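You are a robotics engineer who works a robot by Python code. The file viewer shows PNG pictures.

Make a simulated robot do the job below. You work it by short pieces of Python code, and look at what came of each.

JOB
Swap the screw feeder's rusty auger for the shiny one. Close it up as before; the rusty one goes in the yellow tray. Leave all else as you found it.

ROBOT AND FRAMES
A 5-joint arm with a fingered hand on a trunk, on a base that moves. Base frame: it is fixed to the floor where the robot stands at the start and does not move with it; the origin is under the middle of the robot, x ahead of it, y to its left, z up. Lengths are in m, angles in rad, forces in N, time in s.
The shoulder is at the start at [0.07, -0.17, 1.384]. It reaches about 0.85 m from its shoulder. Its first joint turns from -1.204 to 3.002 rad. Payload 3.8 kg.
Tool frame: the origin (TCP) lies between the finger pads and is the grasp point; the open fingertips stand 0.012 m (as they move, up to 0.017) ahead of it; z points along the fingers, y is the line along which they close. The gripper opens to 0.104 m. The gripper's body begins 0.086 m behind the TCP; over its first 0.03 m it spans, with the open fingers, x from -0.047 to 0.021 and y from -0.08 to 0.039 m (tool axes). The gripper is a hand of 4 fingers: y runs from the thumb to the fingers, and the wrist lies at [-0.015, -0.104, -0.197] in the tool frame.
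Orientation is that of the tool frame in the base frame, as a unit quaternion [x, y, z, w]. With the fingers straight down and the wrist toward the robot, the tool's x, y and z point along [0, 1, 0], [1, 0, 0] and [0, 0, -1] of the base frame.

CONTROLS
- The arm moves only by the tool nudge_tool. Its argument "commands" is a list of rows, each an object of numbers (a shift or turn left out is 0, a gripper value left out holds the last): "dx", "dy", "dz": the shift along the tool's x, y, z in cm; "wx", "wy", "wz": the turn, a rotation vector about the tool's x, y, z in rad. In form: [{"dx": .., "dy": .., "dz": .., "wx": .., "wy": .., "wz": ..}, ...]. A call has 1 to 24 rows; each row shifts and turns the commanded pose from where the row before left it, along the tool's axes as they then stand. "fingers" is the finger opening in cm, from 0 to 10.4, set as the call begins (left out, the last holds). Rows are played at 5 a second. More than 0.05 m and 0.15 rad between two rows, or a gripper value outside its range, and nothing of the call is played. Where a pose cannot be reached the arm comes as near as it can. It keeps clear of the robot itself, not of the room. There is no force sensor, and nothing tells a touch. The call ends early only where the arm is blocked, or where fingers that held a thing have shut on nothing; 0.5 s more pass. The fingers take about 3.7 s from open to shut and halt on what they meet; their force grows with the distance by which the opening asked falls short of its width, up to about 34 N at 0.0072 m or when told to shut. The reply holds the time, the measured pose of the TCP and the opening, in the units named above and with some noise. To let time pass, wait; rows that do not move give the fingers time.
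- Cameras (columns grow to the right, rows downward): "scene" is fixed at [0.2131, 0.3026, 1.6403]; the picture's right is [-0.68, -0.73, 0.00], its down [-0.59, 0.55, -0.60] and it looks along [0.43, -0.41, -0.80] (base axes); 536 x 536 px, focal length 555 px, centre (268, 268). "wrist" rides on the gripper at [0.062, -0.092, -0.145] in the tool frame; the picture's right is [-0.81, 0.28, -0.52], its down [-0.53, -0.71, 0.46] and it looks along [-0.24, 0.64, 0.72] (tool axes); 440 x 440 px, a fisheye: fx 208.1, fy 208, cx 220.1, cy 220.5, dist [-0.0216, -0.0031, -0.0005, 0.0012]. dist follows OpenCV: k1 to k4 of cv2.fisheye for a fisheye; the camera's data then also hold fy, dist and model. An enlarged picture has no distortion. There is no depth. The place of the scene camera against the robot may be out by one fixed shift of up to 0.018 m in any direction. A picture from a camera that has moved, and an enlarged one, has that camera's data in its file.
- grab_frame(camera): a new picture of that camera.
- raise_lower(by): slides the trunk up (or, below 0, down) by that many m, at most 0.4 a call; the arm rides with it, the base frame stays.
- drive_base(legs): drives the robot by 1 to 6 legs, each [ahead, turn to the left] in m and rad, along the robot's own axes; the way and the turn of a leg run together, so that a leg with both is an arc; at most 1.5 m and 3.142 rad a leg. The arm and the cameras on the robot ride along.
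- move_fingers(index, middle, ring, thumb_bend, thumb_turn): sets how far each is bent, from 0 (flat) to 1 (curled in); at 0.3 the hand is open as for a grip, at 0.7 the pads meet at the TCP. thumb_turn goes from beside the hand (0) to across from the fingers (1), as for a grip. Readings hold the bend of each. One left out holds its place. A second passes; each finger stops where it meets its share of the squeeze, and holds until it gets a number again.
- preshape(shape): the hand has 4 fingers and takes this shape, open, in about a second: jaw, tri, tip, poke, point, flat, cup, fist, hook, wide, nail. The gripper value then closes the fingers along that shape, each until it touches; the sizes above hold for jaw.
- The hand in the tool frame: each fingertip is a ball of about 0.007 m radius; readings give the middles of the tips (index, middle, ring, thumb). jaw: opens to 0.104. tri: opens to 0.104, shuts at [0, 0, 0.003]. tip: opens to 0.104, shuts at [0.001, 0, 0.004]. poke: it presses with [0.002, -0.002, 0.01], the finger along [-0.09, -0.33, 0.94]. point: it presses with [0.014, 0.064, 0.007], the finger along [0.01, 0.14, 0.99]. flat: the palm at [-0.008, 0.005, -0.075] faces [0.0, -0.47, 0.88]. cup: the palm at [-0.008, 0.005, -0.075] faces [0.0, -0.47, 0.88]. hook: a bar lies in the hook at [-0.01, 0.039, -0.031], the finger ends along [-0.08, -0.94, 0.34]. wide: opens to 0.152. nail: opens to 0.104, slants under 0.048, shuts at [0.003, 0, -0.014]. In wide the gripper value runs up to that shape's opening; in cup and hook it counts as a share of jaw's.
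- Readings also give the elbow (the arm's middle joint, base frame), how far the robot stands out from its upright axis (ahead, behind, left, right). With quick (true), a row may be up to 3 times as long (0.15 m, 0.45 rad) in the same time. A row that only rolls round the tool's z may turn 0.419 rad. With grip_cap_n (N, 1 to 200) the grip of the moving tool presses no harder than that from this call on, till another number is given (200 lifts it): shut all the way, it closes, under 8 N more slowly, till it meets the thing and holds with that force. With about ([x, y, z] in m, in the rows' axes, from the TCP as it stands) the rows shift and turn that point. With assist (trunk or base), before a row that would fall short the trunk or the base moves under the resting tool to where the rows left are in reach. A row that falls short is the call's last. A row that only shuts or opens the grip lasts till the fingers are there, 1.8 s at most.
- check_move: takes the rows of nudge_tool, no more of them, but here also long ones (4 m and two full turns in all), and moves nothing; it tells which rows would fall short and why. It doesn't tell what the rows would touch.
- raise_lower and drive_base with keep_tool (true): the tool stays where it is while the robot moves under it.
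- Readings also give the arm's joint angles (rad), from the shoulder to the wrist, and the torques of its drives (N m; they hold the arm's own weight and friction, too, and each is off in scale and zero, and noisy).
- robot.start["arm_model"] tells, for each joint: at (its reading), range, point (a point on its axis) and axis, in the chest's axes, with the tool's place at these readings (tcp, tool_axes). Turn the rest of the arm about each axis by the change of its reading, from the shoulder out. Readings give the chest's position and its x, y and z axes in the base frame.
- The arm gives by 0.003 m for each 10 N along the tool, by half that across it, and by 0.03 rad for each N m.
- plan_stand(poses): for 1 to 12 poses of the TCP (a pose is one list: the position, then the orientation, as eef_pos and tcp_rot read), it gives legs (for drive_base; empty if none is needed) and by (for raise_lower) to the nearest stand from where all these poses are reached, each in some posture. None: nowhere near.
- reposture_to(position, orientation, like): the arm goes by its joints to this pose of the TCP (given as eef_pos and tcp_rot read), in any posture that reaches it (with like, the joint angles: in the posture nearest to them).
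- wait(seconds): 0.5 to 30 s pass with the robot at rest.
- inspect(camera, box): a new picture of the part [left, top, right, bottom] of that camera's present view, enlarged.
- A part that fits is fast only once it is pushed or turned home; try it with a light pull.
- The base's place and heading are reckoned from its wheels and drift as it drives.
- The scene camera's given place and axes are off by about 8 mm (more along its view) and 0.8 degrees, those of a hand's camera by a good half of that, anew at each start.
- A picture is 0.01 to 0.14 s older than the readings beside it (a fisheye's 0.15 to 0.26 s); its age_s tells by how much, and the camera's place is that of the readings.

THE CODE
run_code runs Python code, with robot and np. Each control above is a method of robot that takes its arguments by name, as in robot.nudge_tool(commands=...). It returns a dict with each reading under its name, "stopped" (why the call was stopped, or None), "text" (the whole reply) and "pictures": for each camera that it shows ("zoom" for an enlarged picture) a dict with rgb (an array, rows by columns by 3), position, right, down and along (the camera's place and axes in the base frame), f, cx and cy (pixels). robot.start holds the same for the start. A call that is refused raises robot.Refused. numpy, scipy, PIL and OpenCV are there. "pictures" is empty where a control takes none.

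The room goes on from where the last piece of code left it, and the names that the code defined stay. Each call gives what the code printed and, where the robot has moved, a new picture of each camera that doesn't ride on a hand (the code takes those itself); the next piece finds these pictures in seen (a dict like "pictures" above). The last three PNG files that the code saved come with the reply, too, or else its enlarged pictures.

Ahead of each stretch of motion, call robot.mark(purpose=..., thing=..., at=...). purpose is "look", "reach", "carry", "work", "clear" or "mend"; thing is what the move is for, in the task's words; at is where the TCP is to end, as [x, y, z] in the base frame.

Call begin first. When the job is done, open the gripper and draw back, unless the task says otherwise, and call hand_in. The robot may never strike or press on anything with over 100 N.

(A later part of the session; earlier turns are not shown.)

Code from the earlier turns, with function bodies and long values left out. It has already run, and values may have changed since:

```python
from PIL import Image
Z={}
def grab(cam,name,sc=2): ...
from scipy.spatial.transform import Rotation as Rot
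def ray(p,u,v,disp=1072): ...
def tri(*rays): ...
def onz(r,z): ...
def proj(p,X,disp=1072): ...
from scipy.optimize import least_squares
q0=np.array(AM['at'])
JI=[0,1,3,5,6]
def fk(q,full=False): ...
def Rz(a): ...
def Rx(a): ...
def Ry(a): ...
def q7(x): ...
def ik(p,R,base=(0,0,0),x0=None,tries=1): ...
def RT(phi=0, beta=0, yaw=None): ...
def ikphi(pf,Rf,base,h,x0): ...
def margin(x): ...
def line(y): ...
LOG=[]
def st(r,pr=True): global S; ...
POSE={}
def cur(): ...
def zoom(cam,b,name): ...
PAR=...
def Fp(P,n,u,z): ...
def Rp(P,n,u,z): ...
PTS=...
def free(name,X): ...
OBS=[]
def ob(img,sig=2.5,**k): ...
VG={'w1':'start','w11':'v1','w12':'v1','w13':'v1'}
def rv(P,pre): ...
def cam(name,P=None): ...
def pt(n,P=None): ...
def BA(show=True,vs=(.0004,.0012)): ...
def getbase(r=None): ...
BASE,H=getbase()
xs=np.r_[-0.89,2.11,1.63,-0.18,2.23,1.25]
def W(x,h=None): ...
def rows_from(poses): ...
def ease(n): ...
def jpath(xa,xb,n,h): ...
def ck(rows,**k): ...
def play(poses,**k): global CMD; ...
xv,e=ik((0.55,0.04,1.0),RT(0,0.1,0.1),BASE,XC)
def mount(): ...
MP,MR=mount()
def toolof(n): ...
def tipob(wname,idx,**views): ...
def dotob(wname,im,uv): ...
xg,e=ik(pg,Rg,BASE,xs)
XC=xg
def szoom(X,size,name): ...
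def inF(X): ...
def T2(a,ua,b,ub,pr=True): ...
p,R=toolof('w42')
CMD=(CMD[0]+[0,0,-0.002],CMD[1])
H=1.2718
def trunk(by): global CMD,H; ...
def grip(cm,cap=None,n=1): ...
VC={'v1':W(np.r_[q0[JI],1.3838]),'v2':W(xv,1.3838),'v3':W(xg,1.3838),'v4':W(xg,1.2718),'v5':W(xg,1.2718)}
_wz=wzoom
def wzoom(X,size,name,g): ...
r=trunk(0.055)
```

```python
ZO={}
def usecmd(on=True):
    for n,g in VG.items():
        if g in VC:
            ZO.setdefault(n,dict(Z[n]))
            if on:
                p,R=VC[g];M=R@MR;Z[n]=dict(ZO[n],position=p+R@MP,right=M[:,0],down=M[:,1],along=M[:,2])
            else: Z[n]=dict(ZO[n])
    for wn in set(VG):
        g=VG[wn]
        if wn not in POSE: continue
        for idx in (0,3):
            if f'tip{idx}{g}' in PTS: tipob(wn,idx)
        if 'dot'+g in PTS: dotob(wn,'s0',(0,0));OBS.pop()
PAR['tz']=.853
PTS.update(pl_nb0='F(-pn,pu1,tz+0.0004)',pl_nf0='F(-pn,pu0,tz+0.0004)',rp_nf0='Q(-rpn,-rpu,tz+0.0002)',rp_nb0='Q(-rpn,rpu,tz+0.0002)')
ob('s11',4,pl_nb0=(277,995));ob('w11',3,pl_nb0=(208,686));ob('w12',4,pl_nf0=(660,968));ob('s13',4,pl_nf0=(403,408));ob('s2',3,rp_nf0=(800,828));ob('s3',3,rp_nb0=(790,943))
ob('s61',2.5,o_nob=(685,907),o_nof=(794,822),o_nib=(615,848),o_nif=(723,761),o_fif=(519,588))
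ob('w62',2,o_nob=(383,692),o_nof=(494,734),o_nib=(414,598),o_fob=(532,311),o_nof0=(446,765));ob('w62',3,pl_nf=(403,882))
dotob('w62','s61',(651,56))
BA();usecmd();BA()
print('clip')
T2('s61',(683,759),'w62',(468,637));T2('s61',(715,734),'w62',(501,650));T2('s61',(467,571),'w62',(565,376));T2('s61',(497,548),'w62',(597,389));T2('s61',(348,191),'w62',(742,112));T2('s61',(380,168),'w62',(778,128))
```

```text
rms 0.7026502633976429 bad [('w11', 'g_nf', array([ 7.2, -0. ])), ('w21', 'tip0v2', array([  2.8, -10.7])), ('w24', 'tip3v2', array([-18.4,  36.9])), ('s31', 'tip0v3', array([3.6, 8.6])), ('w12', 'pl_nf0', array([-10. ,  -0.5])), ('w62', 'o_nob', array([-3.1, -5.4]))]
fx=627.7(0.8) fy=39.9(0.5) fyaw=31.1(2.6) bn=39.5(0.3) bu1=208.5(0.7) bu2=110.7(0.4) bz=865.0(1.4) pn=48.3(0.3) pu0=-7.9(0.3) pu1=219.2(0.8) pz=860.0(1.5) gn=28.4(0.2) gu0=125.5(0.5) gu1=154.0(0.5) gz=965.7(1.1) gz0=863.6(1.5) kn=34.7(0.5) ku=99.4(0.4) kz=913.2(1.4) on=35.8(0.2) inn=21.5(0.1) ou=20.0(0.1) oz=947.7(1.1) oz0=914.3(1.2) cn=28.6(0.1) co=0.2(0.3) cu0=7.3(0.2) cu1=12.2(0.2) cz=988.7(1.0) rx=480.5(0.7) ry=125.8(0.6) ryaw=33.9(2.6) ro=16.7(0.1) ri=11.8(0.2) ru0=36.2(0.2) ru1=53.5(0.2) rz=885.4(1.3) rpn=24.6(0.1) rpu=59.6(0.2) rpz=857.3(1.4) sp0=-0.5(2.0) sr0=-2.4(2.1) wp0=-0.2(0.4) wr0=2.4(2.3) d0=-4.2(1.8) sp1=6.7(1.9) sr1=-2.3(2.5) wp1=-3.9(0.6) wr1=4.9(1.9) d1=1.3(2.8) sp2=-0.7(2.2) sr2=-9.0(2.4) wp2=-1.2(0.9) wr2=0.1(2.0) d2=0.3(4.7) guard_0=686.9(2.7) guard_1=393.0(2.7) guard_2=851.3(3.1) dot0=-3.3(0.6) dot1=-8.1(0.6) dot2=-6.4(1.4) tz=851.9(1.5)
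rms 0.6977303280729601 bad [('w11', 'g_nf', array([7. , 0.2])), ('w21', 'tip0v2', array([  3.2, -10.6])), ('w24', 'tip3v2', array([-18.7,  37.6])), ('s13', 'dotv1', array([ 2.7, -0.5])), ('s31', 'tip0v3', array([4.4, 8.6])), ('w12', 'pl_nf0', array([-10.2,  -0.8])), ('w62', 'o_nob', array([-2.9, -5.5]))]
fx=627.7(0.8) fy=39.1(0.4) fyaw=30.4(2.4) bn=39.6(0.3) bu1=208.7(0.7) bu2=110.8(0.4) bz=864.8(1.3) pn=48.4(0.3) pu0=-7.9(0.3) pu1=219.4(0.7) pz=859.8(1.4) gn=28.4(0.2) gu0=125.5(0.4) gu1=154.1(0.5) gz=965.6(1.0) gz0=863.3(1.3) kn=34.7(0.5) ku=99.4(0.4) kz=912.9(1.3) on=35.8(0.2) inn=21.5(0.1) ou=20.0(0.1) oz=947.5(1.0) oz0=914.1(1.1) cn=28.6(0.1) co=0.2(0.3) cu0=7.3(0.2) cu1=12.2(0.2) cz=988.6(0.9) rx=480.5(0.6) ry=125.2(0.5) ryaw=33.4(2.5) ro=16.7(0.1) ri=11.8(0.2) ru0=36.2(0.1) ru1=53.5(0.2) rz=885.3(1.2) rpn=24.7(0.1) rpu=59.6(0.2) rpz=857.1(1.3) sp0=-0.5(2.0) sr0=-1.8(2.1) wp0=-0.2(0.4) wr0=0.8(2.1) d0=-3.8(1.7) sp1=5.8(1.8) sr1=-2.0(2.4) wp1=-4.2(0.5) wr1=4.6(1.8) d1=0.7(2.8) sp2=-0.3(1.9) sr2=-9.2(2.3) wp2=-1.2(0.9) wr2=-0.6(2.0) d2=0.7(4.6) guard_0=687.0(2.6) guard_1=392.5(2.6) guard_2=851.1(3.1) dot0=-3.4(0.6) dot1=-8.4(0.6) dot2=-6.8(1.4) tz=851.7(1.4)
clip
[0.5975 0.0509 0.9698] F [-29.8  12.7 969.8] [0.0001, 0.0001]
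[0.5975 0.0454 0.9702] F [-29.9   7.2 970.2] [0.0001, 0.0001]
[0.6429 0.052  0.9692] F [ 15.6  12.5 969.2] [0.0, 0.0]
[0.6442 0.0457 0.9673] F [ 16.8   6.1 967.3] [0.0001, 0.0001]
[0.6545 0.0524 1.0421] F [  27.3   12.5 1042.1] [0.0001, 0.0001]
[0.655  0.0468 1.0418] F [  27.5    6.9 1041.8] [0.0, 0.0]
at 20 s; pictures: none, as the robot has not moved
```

```python
YAW=PAR['fyaw']
for P_ in [(0.735,-0.02),(0.74,-0.04),(0.745,-0.06),(0.73,-0.04)]:
    for yw in (-0.3,-0.25,-0.2,-0.1):
        x,e=ik((*P_,0.9165),RT(0,0.2,yw),BASE,xs);print(P_,yw,x,round(e,4),round(margin(x),2),proj(cam('s0'),np.array([*P_,0.852]),536))
print('nozzle')
for be in (0,0.1):
  for ph in (0,0.1,0.2):
    x,e=ik(pt('F(0,-0.03,0.934)'),RT(ph,be),BASE,xs);x2,e2=ik(pt('F(0,-0.115,0.934)'),RT(ph,be),BASE,xs);print(be,ph,x,round(margin(x),2),x2[5],round(margin(x2),2))
for P_ in [(0.70,-0.13),(0.69,-0.15),(0.71,-0.17)]:
    for yw in (-0.4,-0.3,-0.2,-0.1,0):
        x,e=ik((*P_,0.885),Rz(yw)@Rx(-0.19)@RT(0.1,0.1,0),BASE,xs);print(P_,yw,x,round(e,4),round(margin(x),2))
```

```text
(0.735, -0.02) -0.3 [-1.0961  2.4453  1.2245  0.1103  2.9763  1.1987] 0.0 0.03 [[199.4525 260.2046]]
(0.735, -0.02) -0.25 [-1.0482  2.4296  1.2226  0.1641  2.9153  1.1792] 0.0 0.09 [[199.4525 260.2046]]
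(0.735, -0.02) -0.2 [-1.0051  2.417   1.2139  0.2224  2.8592  1.16  ] 0.0 0.14 [[199.4525 260.2046]]
(0.735, -0.02) -0.1 [-0.929   2.4014  1.1772  0.3536  2.761   1.1208] 0.0 0.16 [[199.4525 260.2046]]
(0.74, -0.04) -0.3 [-1.0864  2.4188  1.157   0.1851  2.949   1.1842] 0.0 0.05 [[206.2632 252.5607]]
(0.74, -0.04) -0.25 [-1.0416  2.4056  1.15    0.2418  2.8909  1.1647] 0.0 0.11 [[206.2632 252.5607]]
(0.74, -0.04) -0.2 [-1.0008  2.3956  1.136   0.3034  2.8377  1.1451] 0.0 0.15 [[206.2632 252.5607]]
(0.74, -0.04) -0.1 [-0.9281  2.3859  1.0863  0.4452  2.7455  1.103 ] 0.0 0.18 [[206.2632 252.5607]]
(0.745, -0.06) -0.3 [-1.0788  2.3966  1.0797  0.2681  2.9262  1.1674] 0.0 0.07 [[212.9342 245.0738]]
(0.745, -0.06) -0.25 [-1.0365  2.3862  1.0666  0.3289  2.8713  1.1472] 0.0 0.12 [[212.9342 245.0738]]
(0.745, -0.06) -0.2 [-0.9977  2.3793  1.0457  0.396   2.8212  1.1263] 0.0 0.15 [[212.9342 245.0738]]
(0.745, -0.06) -0.1 [-0.9277  2.3774  0.9749  0.5569  2.737   1.0783] 0.0 0.19 [[212.9342 245.0738]]
(0.73, -0.04) -0.3 [-1.0801  2.4003  1.2077  0.1392  2.9301  1.1946] 0.0 0.07 [[209.8283 255.7181]]
(0.73, -0.04) -0.25 [-1.0364  2.386   1.2022  0.1933  2.871   1.1766] 0.0 0.12 [[209.8283 255.7181]]
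(0.73, -0.04) -0.2 [-0.9968  2.3747  1.1906  0.2517  2.8165  1.1588] 0.0 0.16 [[209.8283 255.7181]]
(0.73, -0.04) -0.1 [-0.9268  2.3613  1.1498  0.3826  2.7208  1.1217] 0.0 0.2 [[209.8283 255.7181]]
nozzle
0 0 [-1.0284  2.323   1.6771 -0.2468  2.4651  1.2811] 0.12 1.27604733996452 0.15
0 0.1 [-0.9237  2.2366  1.7769 -0.3532  2.3683  1.2539] 0.23 1.2579122008205987 0.26
0 0.2 [-0.8141  2.1378  1.8643 -0.4449  2.2573  1.2261] 0.34 1.240708532859253 0.37
0.1 0 [-0.9377  2.2432  1.6697 -0.1292  2.4399  1.2566] 0.21 1.256970414389597 0.22
0.1 0.1 [-0.8442  2.1554  1.7574 -0.2306  2.3414  1.2358] 0.31 1.244313063878912 0.32
0.1 0.2 [-0.7464  2.0546  1.8341 -0.3182  2.2286  1.2147] 0.41 1.2326690763823203 0.42
(0.7, -0.13) -0.4 [-1.1519  2.2454  1.2727 -0.1755  2.6749  1.2159] 0.0399 0.0
(0.7, -0.13) -0.3 [-1.1519  2.2606  1.2457 -0.1226  2.6159  1.2123] 0.0222 0.0
(0.7, -0.13) -0.2 [-1.1519  2.2751  1.2158 -0.0636  2.5553  1.2082] 0.0049 0.0
(0.7, -0.13) -0.1 [-1.0752  2.2436  1.2182  0.0163  2.4307  1.1847] 0.0 0.08
(0.7, -0.13) 0 [-0.9893  2.2056  1.2125  0.1151  2.3015  1.1573] 0.0 0.16
(0.69, -0.15) -0.4 [-1.1519  2.2086  1.256  -0.1627  2.6413  1.2192] 0.0347 0.0
(0.69, -0.15) -0.3 [-1.1519  2.2236  1.2273 -0.1062  2.5819  1.2153] 0.0172 0.0
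(0.69, -0.15) -0.2 [-1.1519  2.238   1.1956 -0.0434  2.5209  1.211 ] 0.0002 0.0
(0.69, -0.15) -0.1 [-1.0524  2.1905  1.2051  0.0431  2.3746  1.1831] 0.0 0.1
(0.69, -0.15) 0 [-0.9743  2.1554  1.1927  0.1434  2.2498  1.1586] 0.0 0.18
(0.71, -0.17) -0.4 [-1.1519  2.2187  1.1245 -0.0316  2.6502  1.1932] 0.0361 0.0
(0.71, -0.17) -0.3 [-1.1519  2.2336  1.0903  0.0305  2.5909  1.1874] 0.0186 0.0
(0.71, -0.17) -0.2 [-1.1519  2.248   1.0517  0.1004  2.5303  1.1807] 0.0015 0.0
(0.71, -0.17) -0.1 [-1.0627  2.215   1.0486  0.1935  2.4005  1.1511] 0.0 0.09
(0.71, -0.17) 0 [-0.9845  2.1899  1.0249  0.3055  2.2854  1.1207] 0.0 0.17
at 20 s; pictures: none, as the robot has not moved
```

```python
xc,e=ik((0.74,-0.06,0.9163),RT(0,0.2,-0.2),BASE,xs);print(xc)
robot.mark(purpose='carry',thing='red clip of the screw feeder',at=[0.74,-0.06,0.916])
poses=jpath(XC,xc,9,H);poses[0]=CMD;print([p for p,R in poses])
r=play(poses);XC=xc
r=trunk(xc[5]-H+0.004)
wzoom(CMD[0]+[0,0,-0.03],110,'w72','v7')
szoom(CMD[0]+[0,0,-0.03],80,'s71');print(toolof('w72')[0])
wzoom(pt('F(0,0.03,0.92)'),100,'w71','v7')
```

```text
[-0.9956  2.368   1.0772  0.366   2.8098  1.1345]
[array([0.6271, 0.0487, 1.0337]), array([0.6354, 0.0409, 1.0358]), array([0.6483, 0.0285, 1.0401]), array([0.6641, 0.0132, 1.0467]), array([ 0.6812, -0.0034,  1.0558]), array([ 0.6978, -0.0197,  1.067 ]), array([ 0.7129, -0.0343,  1.0794]), array([ 0.7253, -0.0463,  1.0916]), array([ 0.7346, -0.055 ,  1.1019]), array([ 0.74  , -0.06  ,  1.1086])]
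t 22.1 stop stopped in row 7: the held thing left the tool; the commanded pose is now the measured one p [0.7221, -0.0453, 1.0911] q [0.758, 0.645, 0.075, -0.068] gap 0.0097 
  j [-0.965, 2.349, 0.0, 1.197, 0.0, 0.29, 2.758] tq [12.8, 6.33, 0.16, -4.39, -0.13, -0.5, 0.07] 
  base [0.0149, 0.3129, 0.198] chest [0.019, 0.3125, 1.3269] bend [0.65, 0.93, 0.95, 0.66, 1.0]
  err mm [-17.9  14.7 -17.5] mrad [ 3.7  5.8 39.9]
time_s: 22.1
eef_pos: [0.7221, -0.0453, 1.0911]
tcp_rot: [0.758, 0.645, 0.075, -0.068]
finger_gap: 0.0097
shape: tip
bend: [0.65, 0.93, 0.95, 0.66, 1.0]
fingertips: [[0.0008, 0.0122, 0.0046], [-0.0088, -0.0043, -0.0464], [-0.025, -0.0065, -0.056], [0.0006, -0.0137, 0.0025]]
joint angles: [-0.965, 2.349, 0.0, 1.197, 0.0, 0.29, 2.758]
joint torques: [12.8, 6.33, 0.16, -4.39, -0.13, -0.5, 0.07]
elbow: [0.3782, -0.0353, 1.4377]
joints allow a turn about the tool's z of: [0.0, 0.0]
trunk travel left (down, up): [-0.779, 0.161]
robot x, y, heading: [0.0149, 0.3129, 0.198]
stands out: [0.657, 0.272, 0.309, 0.561]
chest position: [0.019, 0.3125, 1.3269]
chest axes: [[0.98, 0.1992, 0.0], [-0.1992, 0.98, 0.0002], [0.0, -0.0002, 1.0]]
stopped in row 7: the held thing left the tool; the commanded pose is now the measured one
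t 24.8 stop None p [0.7232, -0.0444, 0.9029] q [0.758, 0.645, 0.074, -0.067] gap 0.0001 
  j [-0.965, 2.349, 0.0, 1.196, 0.0, 0.29, 2.756] tq [12.93, 5.33, 0.19, -4.1, -0.11, -0.68, 0.01] 
  base [0.0149, 0.3129, 0.198] chest [0.0198, 0.3131, 1.1384] bend [0.69, 0.97, 0.99, 0.71, 1.0]
  H 1.1385 [-0.591, 0.349] err mm [-16.8  15.6 -17.4] mrad [ 0.9  6.  39.9]
[ 0.7233 -0.0442  0.9045]
at 25 s; pictures: scene, w72.png, s71.png, w71.png
```

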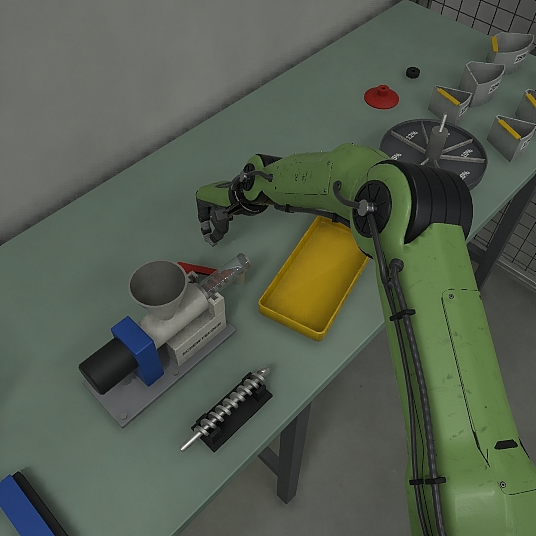

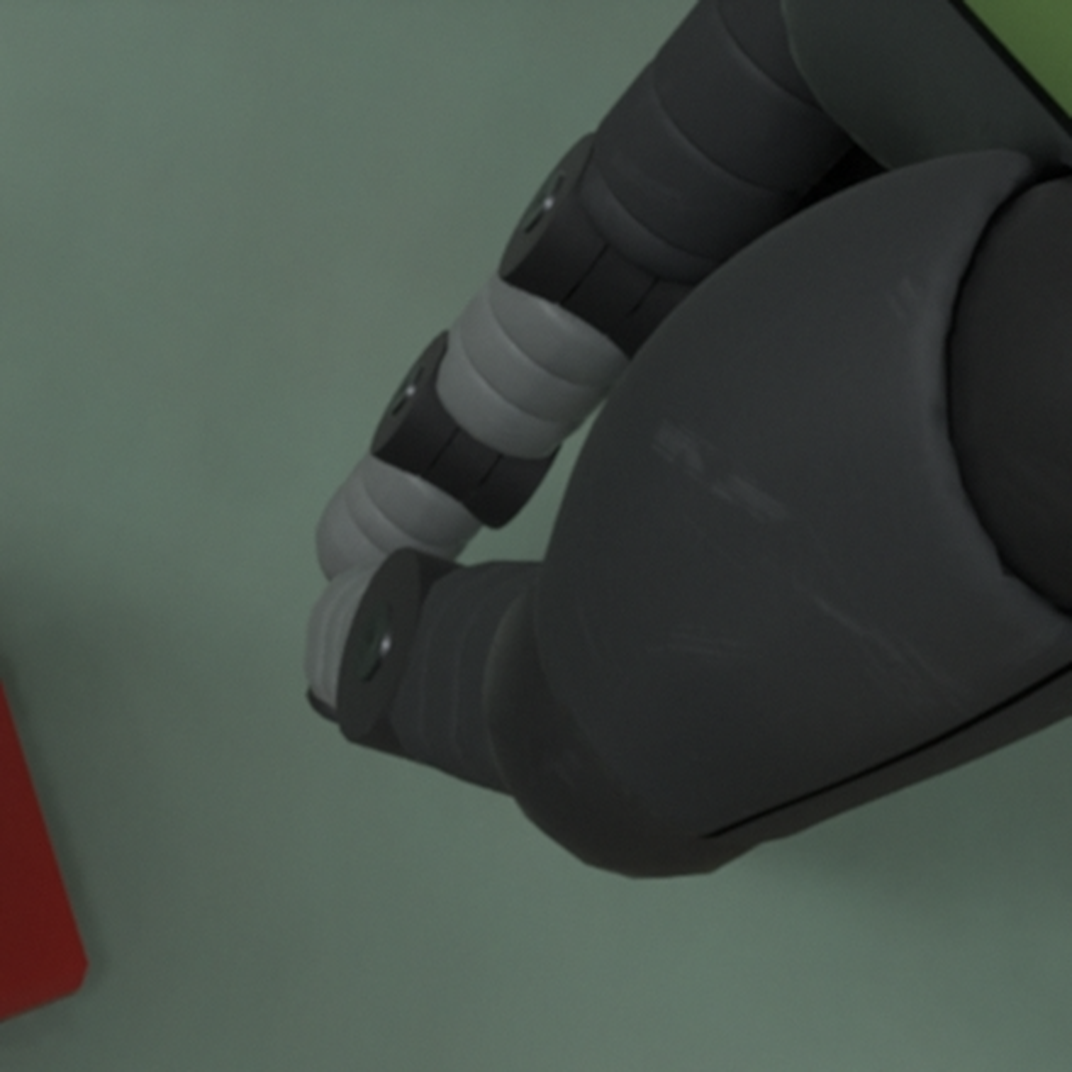

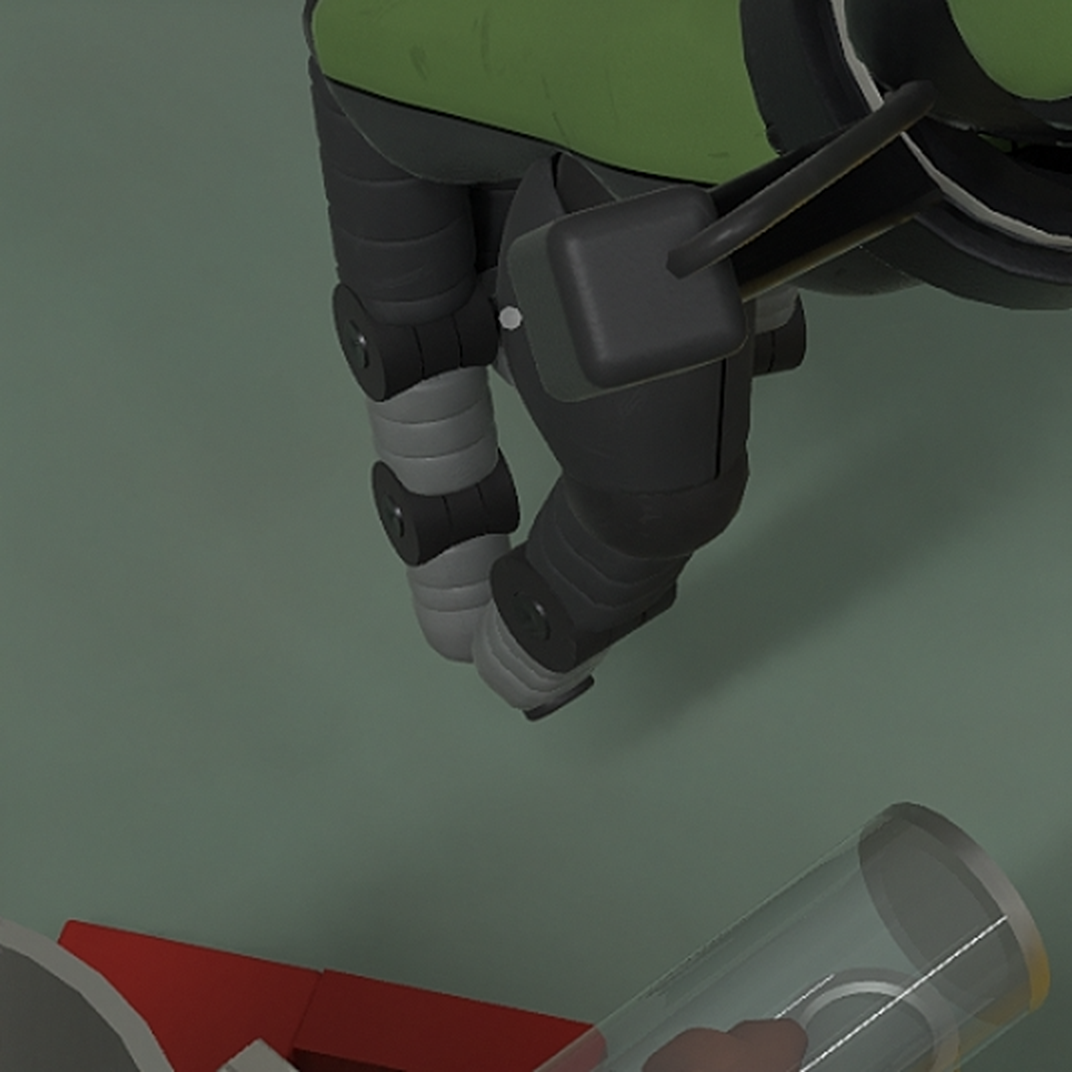

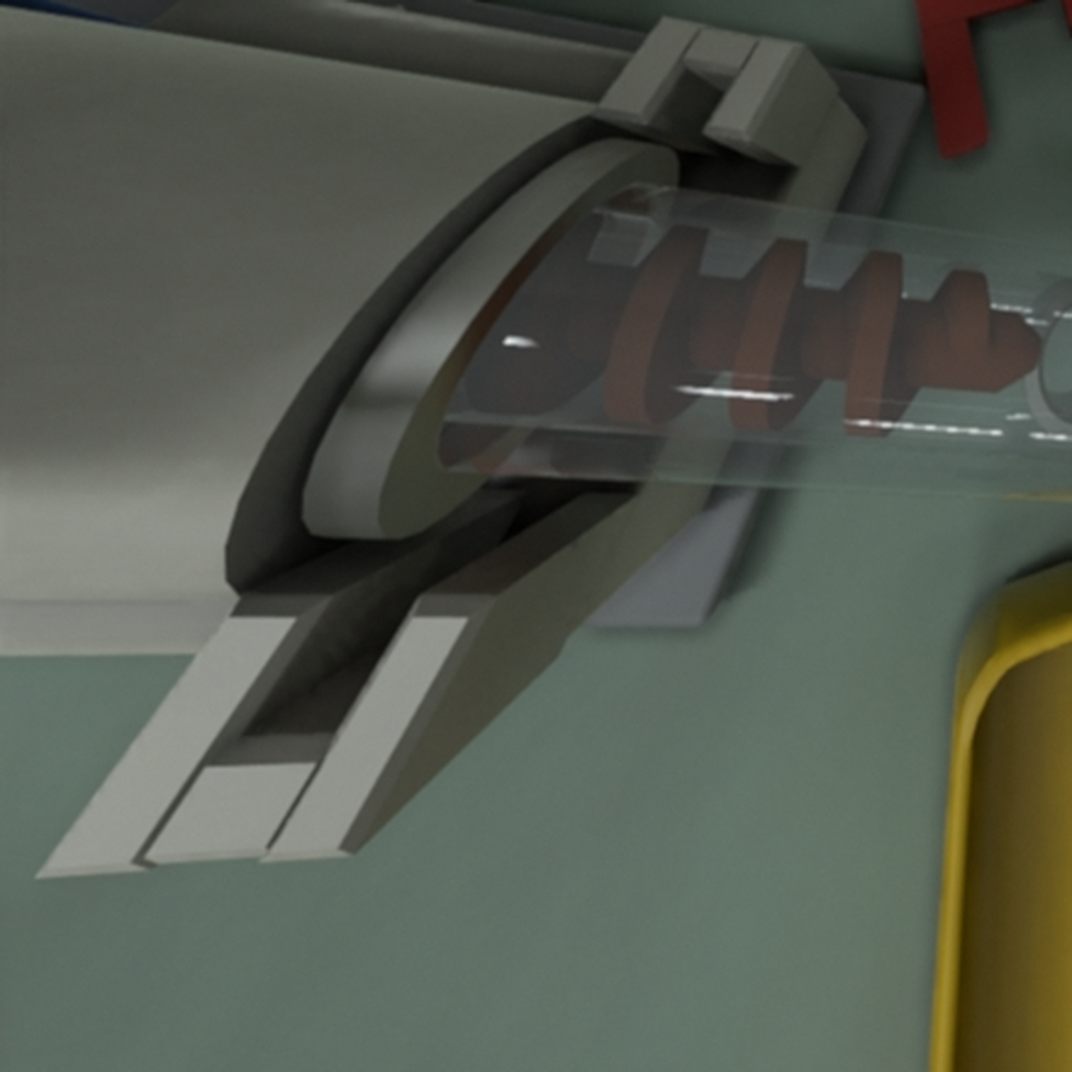

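```python
def resync():
    global CMD,XC
    ps=np.mean([LOG[-1]['eef_pos']],0);R=Rot.from_quat(S['tcp_rot']).as_matrix()
    def f(x):
        p,Rr=W(x,H);return np.r_[p-ps,0.3*Rot.from_matrix(Rr@R.T).as_rotvec(),0.3*(x-np.array(S['joint angles'])[JI])]
    x=least_squares(f,np.array(S['joint angles'])[JI]).x
    XC=np.r_[x,H];CMD=W(XC)
    print('resync',CMD[0],ps)
resync()
print(robot.check_move(commands=[dict(dx=0)])['text'],CMD[0]+np.array(S['fingertips'])@CMD[1].T)
VC['v7']=(CMD[0].copy(),CMD[1].copy())
_play=play
def play(poses,**k):
    r=_play(poses,**k)
    if r['stopped']: resync(); raise RuntimeError(r['stopped'])
    return r
_trunk=trunk
def trunk(by):
    r=_trunk(by)
    if r['stopped']: raise RuntimeError(r['stopped'])
    return r
grab('wrist','w70')
wzoom(np.array([0.70,0.03,0.855]),110,'w73','v7')
zoom('scene',[165,235,255,325],'s72');
```

```text
resync [ 0.7231 -0.0443  0.903 ] [ 0.7232 -0.0444  0.9029]
every row is in reach
fingertips at the last pose, as now bent (base frame): [[0.728, -0.043, 0.899], [0.716, -0.064, 0.953], [0.711, -0.08, 0.958], [0.717, -0.045, 0.901]] [[ 0.7279 -0.0425  0.8993]
 [ 0.7159 -0.0627  0.9539]
 [ 0.7122 -0.0792  0.958 ]
 [ 0.7164 -0.0448  0.9007]]
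at 25 s; pictures: scene, w70.png, w73.png, s72.png
```

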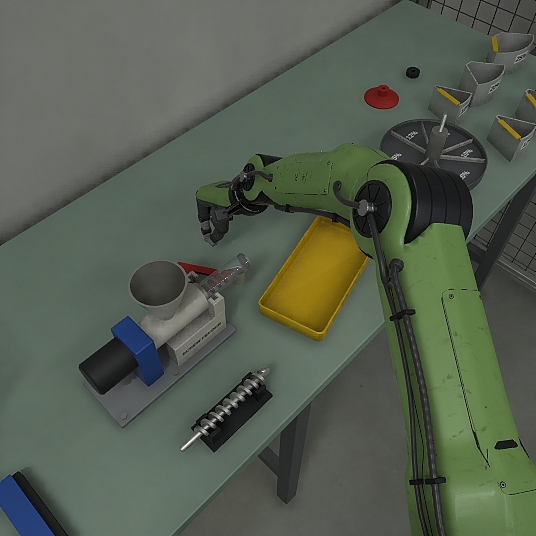

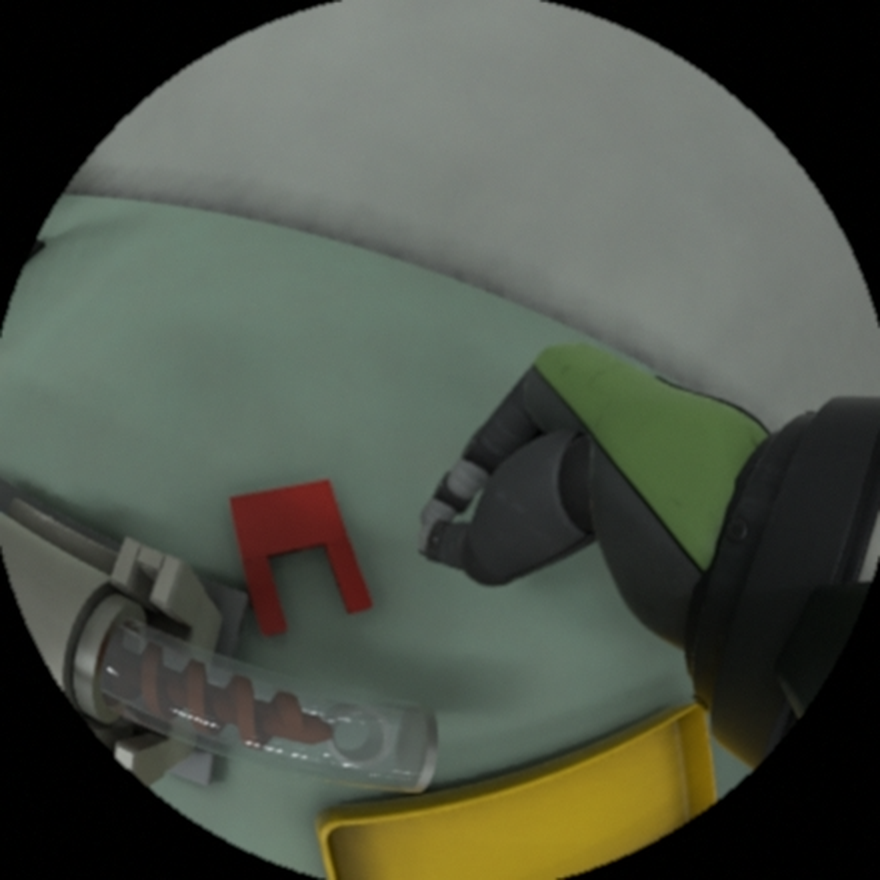

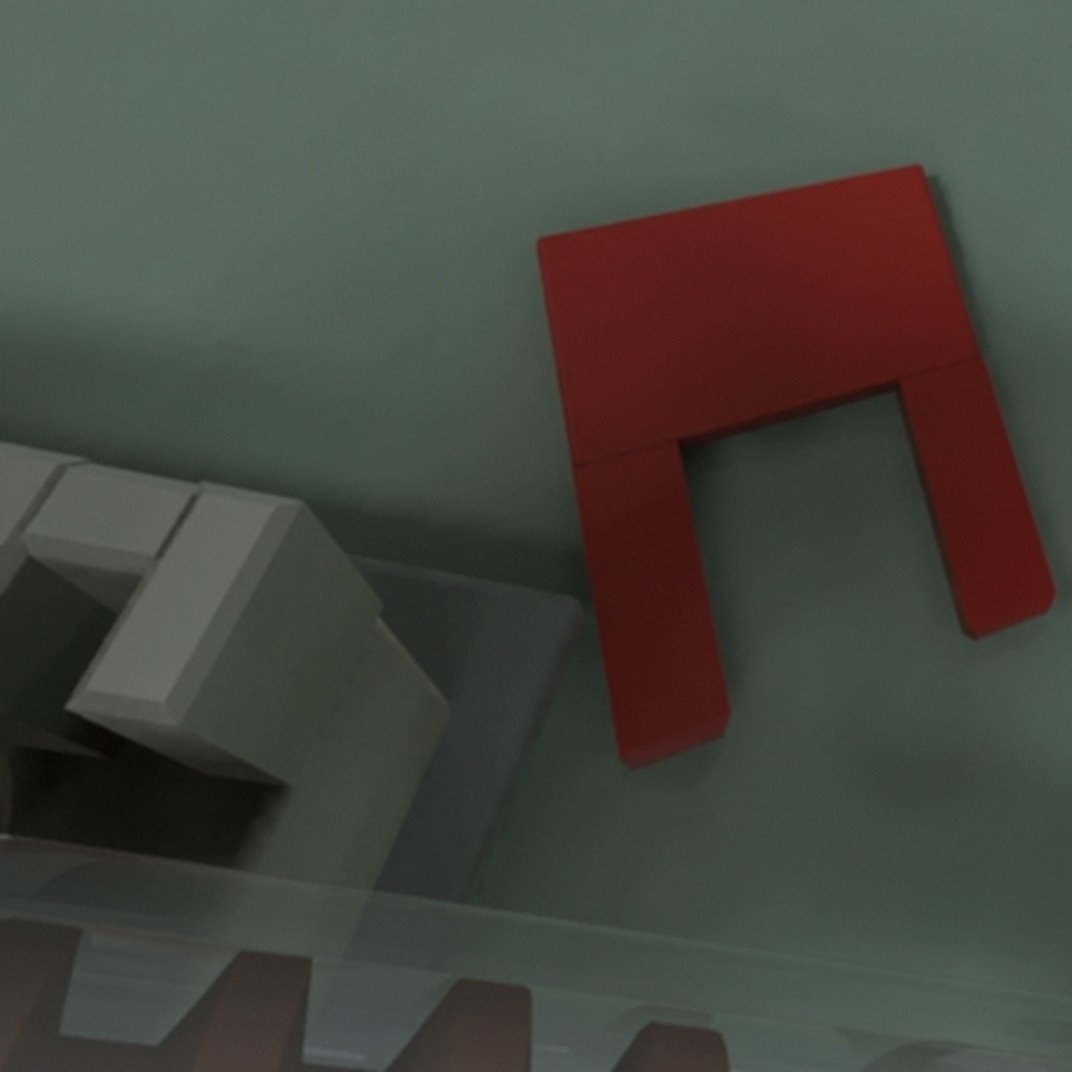

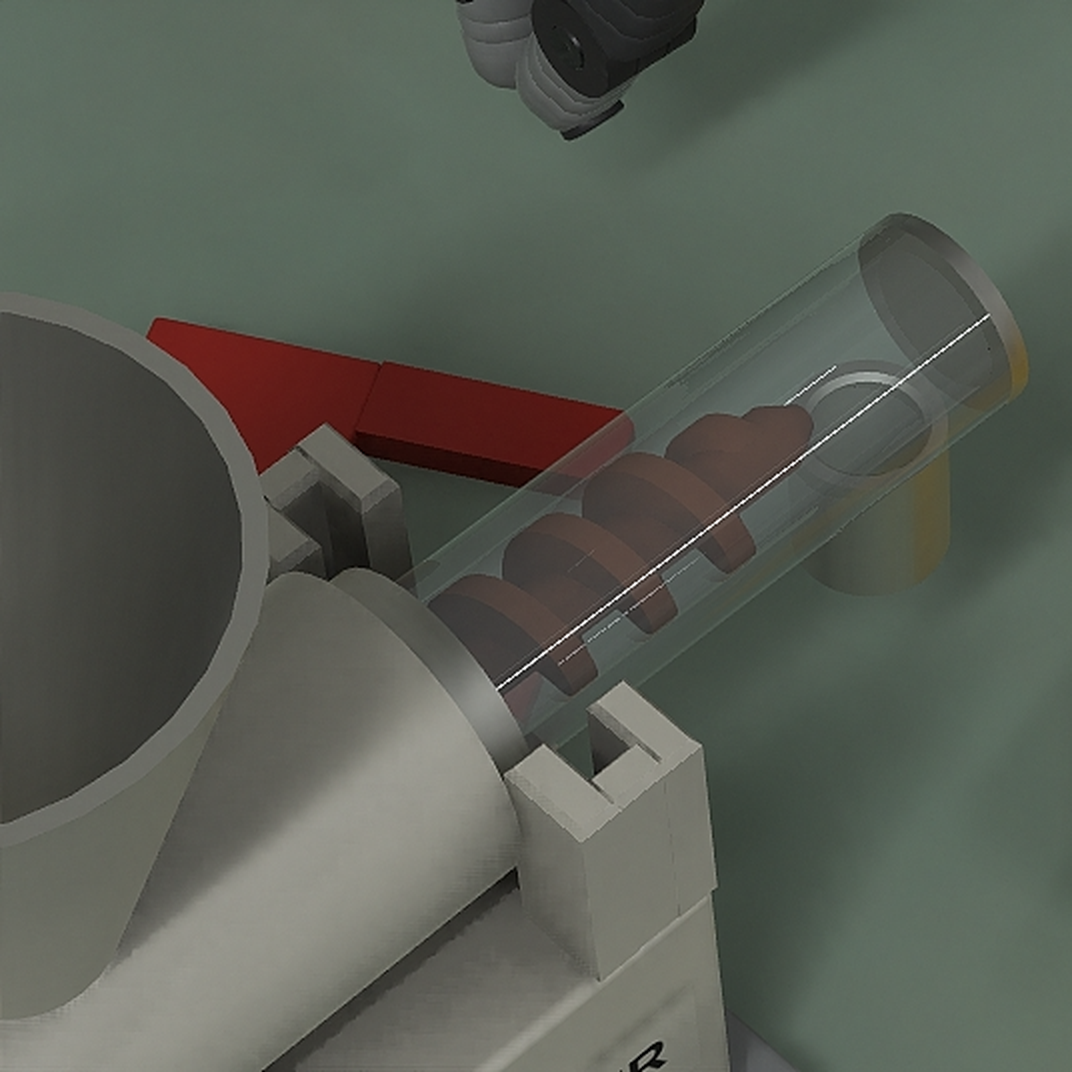

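```python
wzoom(pt('F(0,-0.04,0.934)'),130,'w74','v7')
usecmd()
dotob('w72','s71',(511,318))
ob('w73',5,o_fof=(301,501),o_fif=(177,723),pl_ff=(578,602))
ob('w71',5,o_fof=(806,43),o_fob=(662,16),o_fif=(745,146),o_fib=(592,113),o_nif=(497,596),o_nib=(240,596),o_nof=(357,852),o_nob=(35,878),pl_nf=(705,624),pl_ff=(922,87))
ob('s72',2.5,o_fof=(325,423),o_fif=(400,489),o_nob=(582,841),o_nof=(703,747))
BA()
def fitcyl(obs,u0,u1,x0,fixn=False,pr=True):
    rs=[ray(cam(im),*uv) for im,l in obs.items() for uv in l]
    def f(x):
        a=Fp(PAR,x[0],u0,x[1]);b=Fp(PAR,x[2],u1,x[3]);d=(b-a)/np.linalg.norm(b-a)
        return [abs((o-a)@np.cross(d,r))/np.linalg.norm(np.cross(d,r))-x[4] for o,r in rs]
    s=least_squares(f,x0,x_scale=.001)
    if pr: print('n0,z0,n1,z1,r',(s.x*1e3).round(1),'res',(s.fun*1e3).round(1))
    return s.x
fitcyl(dict(w11=[(605,175),(857,401),(410,406),(667,623)],w22=[(445,103),(726,281),(265,350),(563,527)],w31=[(530,92),(733,181),(355,287),(600,391)],w41=[(435,47),(703,173),(225,297),(545,433)],s12=[(0,728),(300,502),(580,848),(312,1072)],s11=[(46,593),(460,255)]),.155,.22,[0,.934,0,.934,.025])
for uv in [(537,240),(920,165),(619,753),(1054,590),(680,440),(899,381),(730,718),(962,624)]: print(onz(ray(cam('w73'),*uv),PAR['tz']+.006))
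T2('s72',(156,317),'w73',(920,165));T2('s72',(357,432),'w73',(899,381));T2('s72',(386,362),'w73',(981,357))
```

```text
rms 0.7029352271521033 bad [('s11', 'g_nb', array([-2.8,  7.5])), ('w11', 'g_nf', array([6.7, 0.1])), ('w21', 'tip0v2', array([  3.2, -11.2])), ('w24', 'tip3v2', array([-18.8,  35. ])), ('s13', 'dotv1', array([ 3. , -0.3])), ('s31', 'tip0v3', array([5.1, 8.9])), ('w42', 'tip3v4', array([-4.7, -8.1])), ('w12', 'pl_nf0', array([-9.5, -0.2])), ('w62', 'o_nob', array([-3. , -5.7]))]
fx=627.9(0.6) fy=38.9(0.4) fyaw=30.2(2.0) bn=39.8(0.2) bu1=209.1(0.4) bu2=111.0(0.3) bz=864.3(1.0) pn=48.8(0.2) pu0=-7.9(0.3) pu1=219.8(0.5) pz=859.5(1.1) gn=28.5(0.2) gu0=125.8(0.3) gu1=154.4(0.3) gz=965.2(0.9) gz0=862.6(1.1) kn=34.9(0.5) ku=99.6(0.3) kz=912.5(1.2) on=35.9(0.1) inn=21.6(0.1) ou=20.1(0.1) oz=947.0(0.8) oz0=913.5(0.9) cn=28.6(0.1) co=0.1(0.2) cu0=7.4(0.2) cu1=12.3(0.2) cz=988.3(0.9) rx=480.3(0.6) ry=125.2(0.5) ryaw=32.5(2.1) ro=16.7(0.1) ri=11.8(0.2) ru0=36.3(0.1) ru1=53.7(0.2) rz=884.8(1.0) rpn=24.7(0.1) rpu=59.7(0.2) rpz=856.6(1.1) sp0=0.7(1.5) sr0=-3.0(1.6) wp0=-0.1(0.3) wr0=0.1(1.6) d0=-4.1(1.6) sp1=7.6(1.3) sr1=0.3(1.7) wp1=-4.3(0.4) wr1=4.2(1.6) d1=-0.2(2.7) sp2=1.5(1.5) sr2=-10.9(1.8) wp2=-1.4(0.9) wr2=-0.7(1.8) d2=0.9(4.6) guard_0=687.1(2.5) guard_1=392.8(2.5) guard_2=850.6(3.0) dot0=-3.5(0.4) dot1=-9.3(0.4) dot2=-7.4(1.3) tz=851.3(1.1)
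n0,z0,n1,z1,r [  0.6 935.4   0.6 935.4  26.8] res [ 0.2 -0.1 -0.  -0.3  0.1  0.1 -0.  -0.3  0.1  0.2 -0.5 -0.2  0.1 -0.4  0.3  0.1  0.  -0.2 -0.1  0.6  0.4  0. ]
[0.7239 0.0583 0.8573]
[0.7542 0.0099 0.8573]
[0.6625 0.0203 0.8573]
[ 0.6931 -0.0286  0.8573]
[0.701  0.0283 0.8573]
[0.7173 0.0019 0.8573]
[0.6687 0.0089 0.8573]
[ 0.6858 -0.0169  0.8573]
[0.7563 0.0101 0.8542] F [127.5 -32.7 854.2] [0.0004, 0.0004]
[0.7184 0.0022 0.8554] F [ 89.3 -39.4 855.4] [0.0004, 0.0004]
[ 0.7253 -0.0089  0.8559] F [ 95.9 -50.7 855.9] [0.0003, 0.0003]
at 25 s; pictures: w74.png
```

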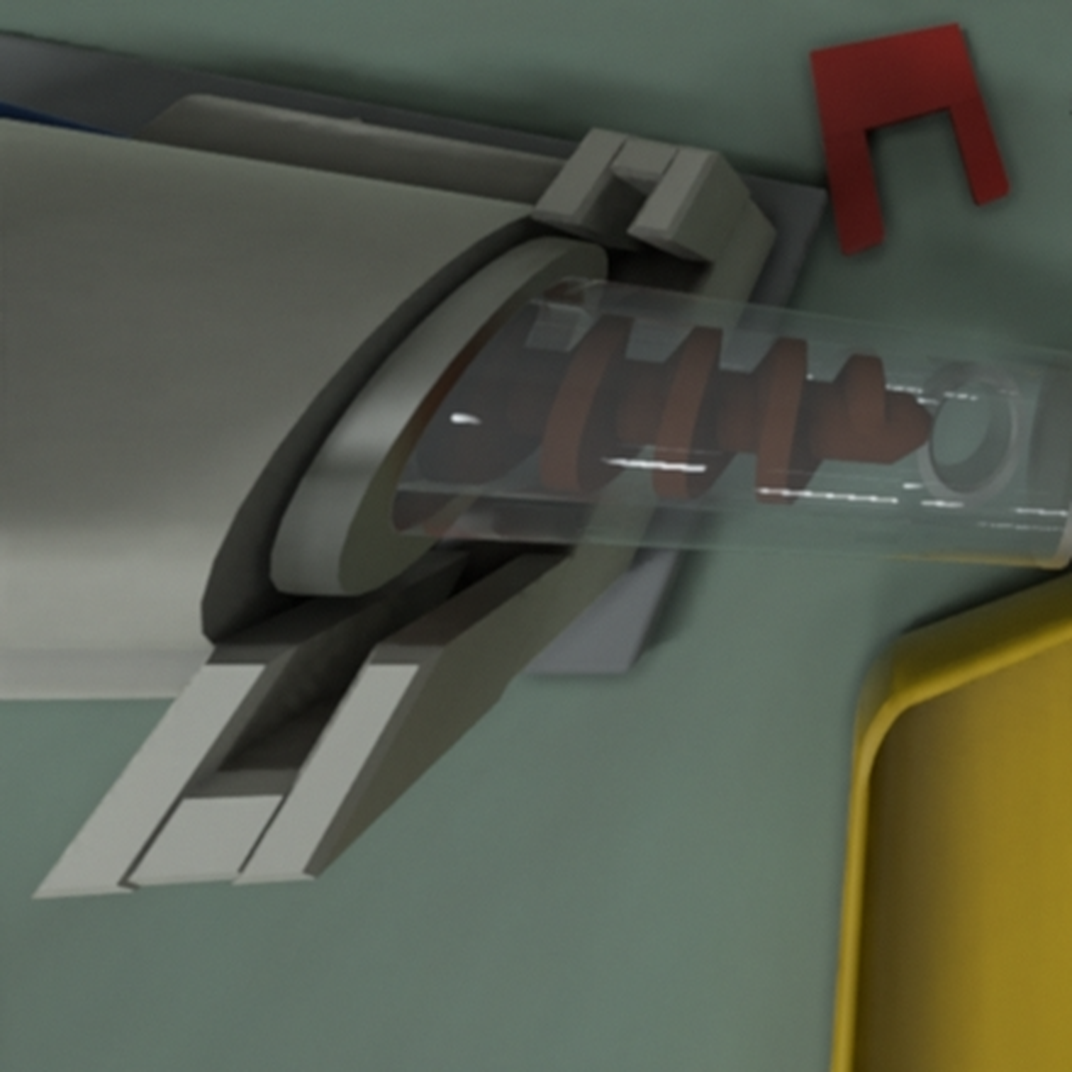

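```python
from PIL import ImageDraw
def circ(c,ax,r,n=72):
    ax=np.array(ax,float);ax/=np.linalg.norm(ax);a=np.cross(ax,[0,0,1] if abs(ax[2])<.9 else [1,0,0]);a/=np.linalg.norm(a);b=np.cross(ax,a)
    t=np.linspace(0,2*np.pi,n);return c+r*(np.outer(np.cos(t),a)+np.outer(np.sin(t),b))
def over(name,curves,out=None):
    im=Image.fromarray(Z[name]['rgb']).resize((1072,1072),Image.LANCZOS);d=ImageDraw.Draw(im)
    for i,c in enumerate(curves):
        uv=proj(cam(name),np.array(c));col=['#ff0','#0ff','#f0f','#0f0','#f80'][i%5]
        if len(uv)==1: u,v=uv[0];d.line([(u-6,v),(u+6,v)],fill=col);d.line([(u,v-6),(u,v+6)],fill=col)
        else: d.line([tuple(a) for a in uv],fill=col,width=1)
    im.save((out or name+'_o')+'.png')
F=lambda n,u,z:Fp(PAR,n,u,z)
U=F(0,1,0)-F(0,0,0);N=F(1,0,0)-F(0,0,0)
print('nozzle now');xn=fitcyl(dict(s72=[(870,228),(420,565),(1010,402),(660,655)],w71=[(665,186),(1072,240),(450,470),(1072,497)],w74=[(1072,352),(1055,567)]),.013,-.075,[0,.934,0,.934,.015])
print('nozzle start');xn0=fitcyl(dict(s1=[(745,165),(400,428),(890,338),(520,618)],w21=[(590,418),(830,580),(480,622),(755,790)],w32=[(705,347),(860,417),(612,566)]),.013,-.075,[0,.934,0,.934,.015])
print('auger');xa=fitcyl(dict(s72=[(598,676),(678,614),(756,552),(455,578),(535,518),(613,458)],w71=[(700,227),(797,239),(890,252),(635,423),(760,430),(865,435)]),.0,-.03,[0,.934,0,.934,.011])
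T2('s72',(806,417),'w71',(1040,350));T2('s72',(866,418),'w74',(972,430));T2('s72',(878,541),'w74',(950,425))
ZA=.935
cs=[circ(F(0,.0205,ZA),U,.022),circ(F(0,.019,ZA),U,.019),circ(F(0,.014,ZA),U,.019),circ(F(xn[2],-.075,xn[3]),U,xn[4]),circ(F(xn[2],-.078,xn[3]),U,xn[4])]
over('s72',cs);over('w74',cs);over('w42',cs)
```

```text
nozzle now
n0,z0,n1,z1,r [  0.3 936.6  -0.7 934.2  14.8] res [ 0.  -0.7  0.4 -0.9 -0.1  1.   0.2 -0.1 -0.2  0.4]
nozzle start
n0,z0,n1,z1,r [ -2.  939.4   3.  928.9  14.8] res [ 0.5  0.   0.4 -0.6 -0.3 -0.5  0.1 -0.4  0.5 -0.2  0.5]
auger
n0,z0,n1,z1,r [  0.1 935.1   0.1 934.4  10.6] res [ 0.1  0.1 -0.   0.1  0.1  0.2 -0.1 -0.1 -0.2 -0.1 -0.1 -0.1]
[ 0.6297 -0.0122  0.9329] F [  0.3 -51.1 932.9] [0.0, 0.0]
[ 0.6292 -0.0218  0.9241] F [ -0.6 -60.7 924.1] [0.0001, 0.0001]
[ 0.6275 -0.0211  0.8979] F [ -2.2 -60.  897.9] [0.0, 0.0]
at 25 s; pictures: s72_o.png, w74_o.png, w42_o.png
```

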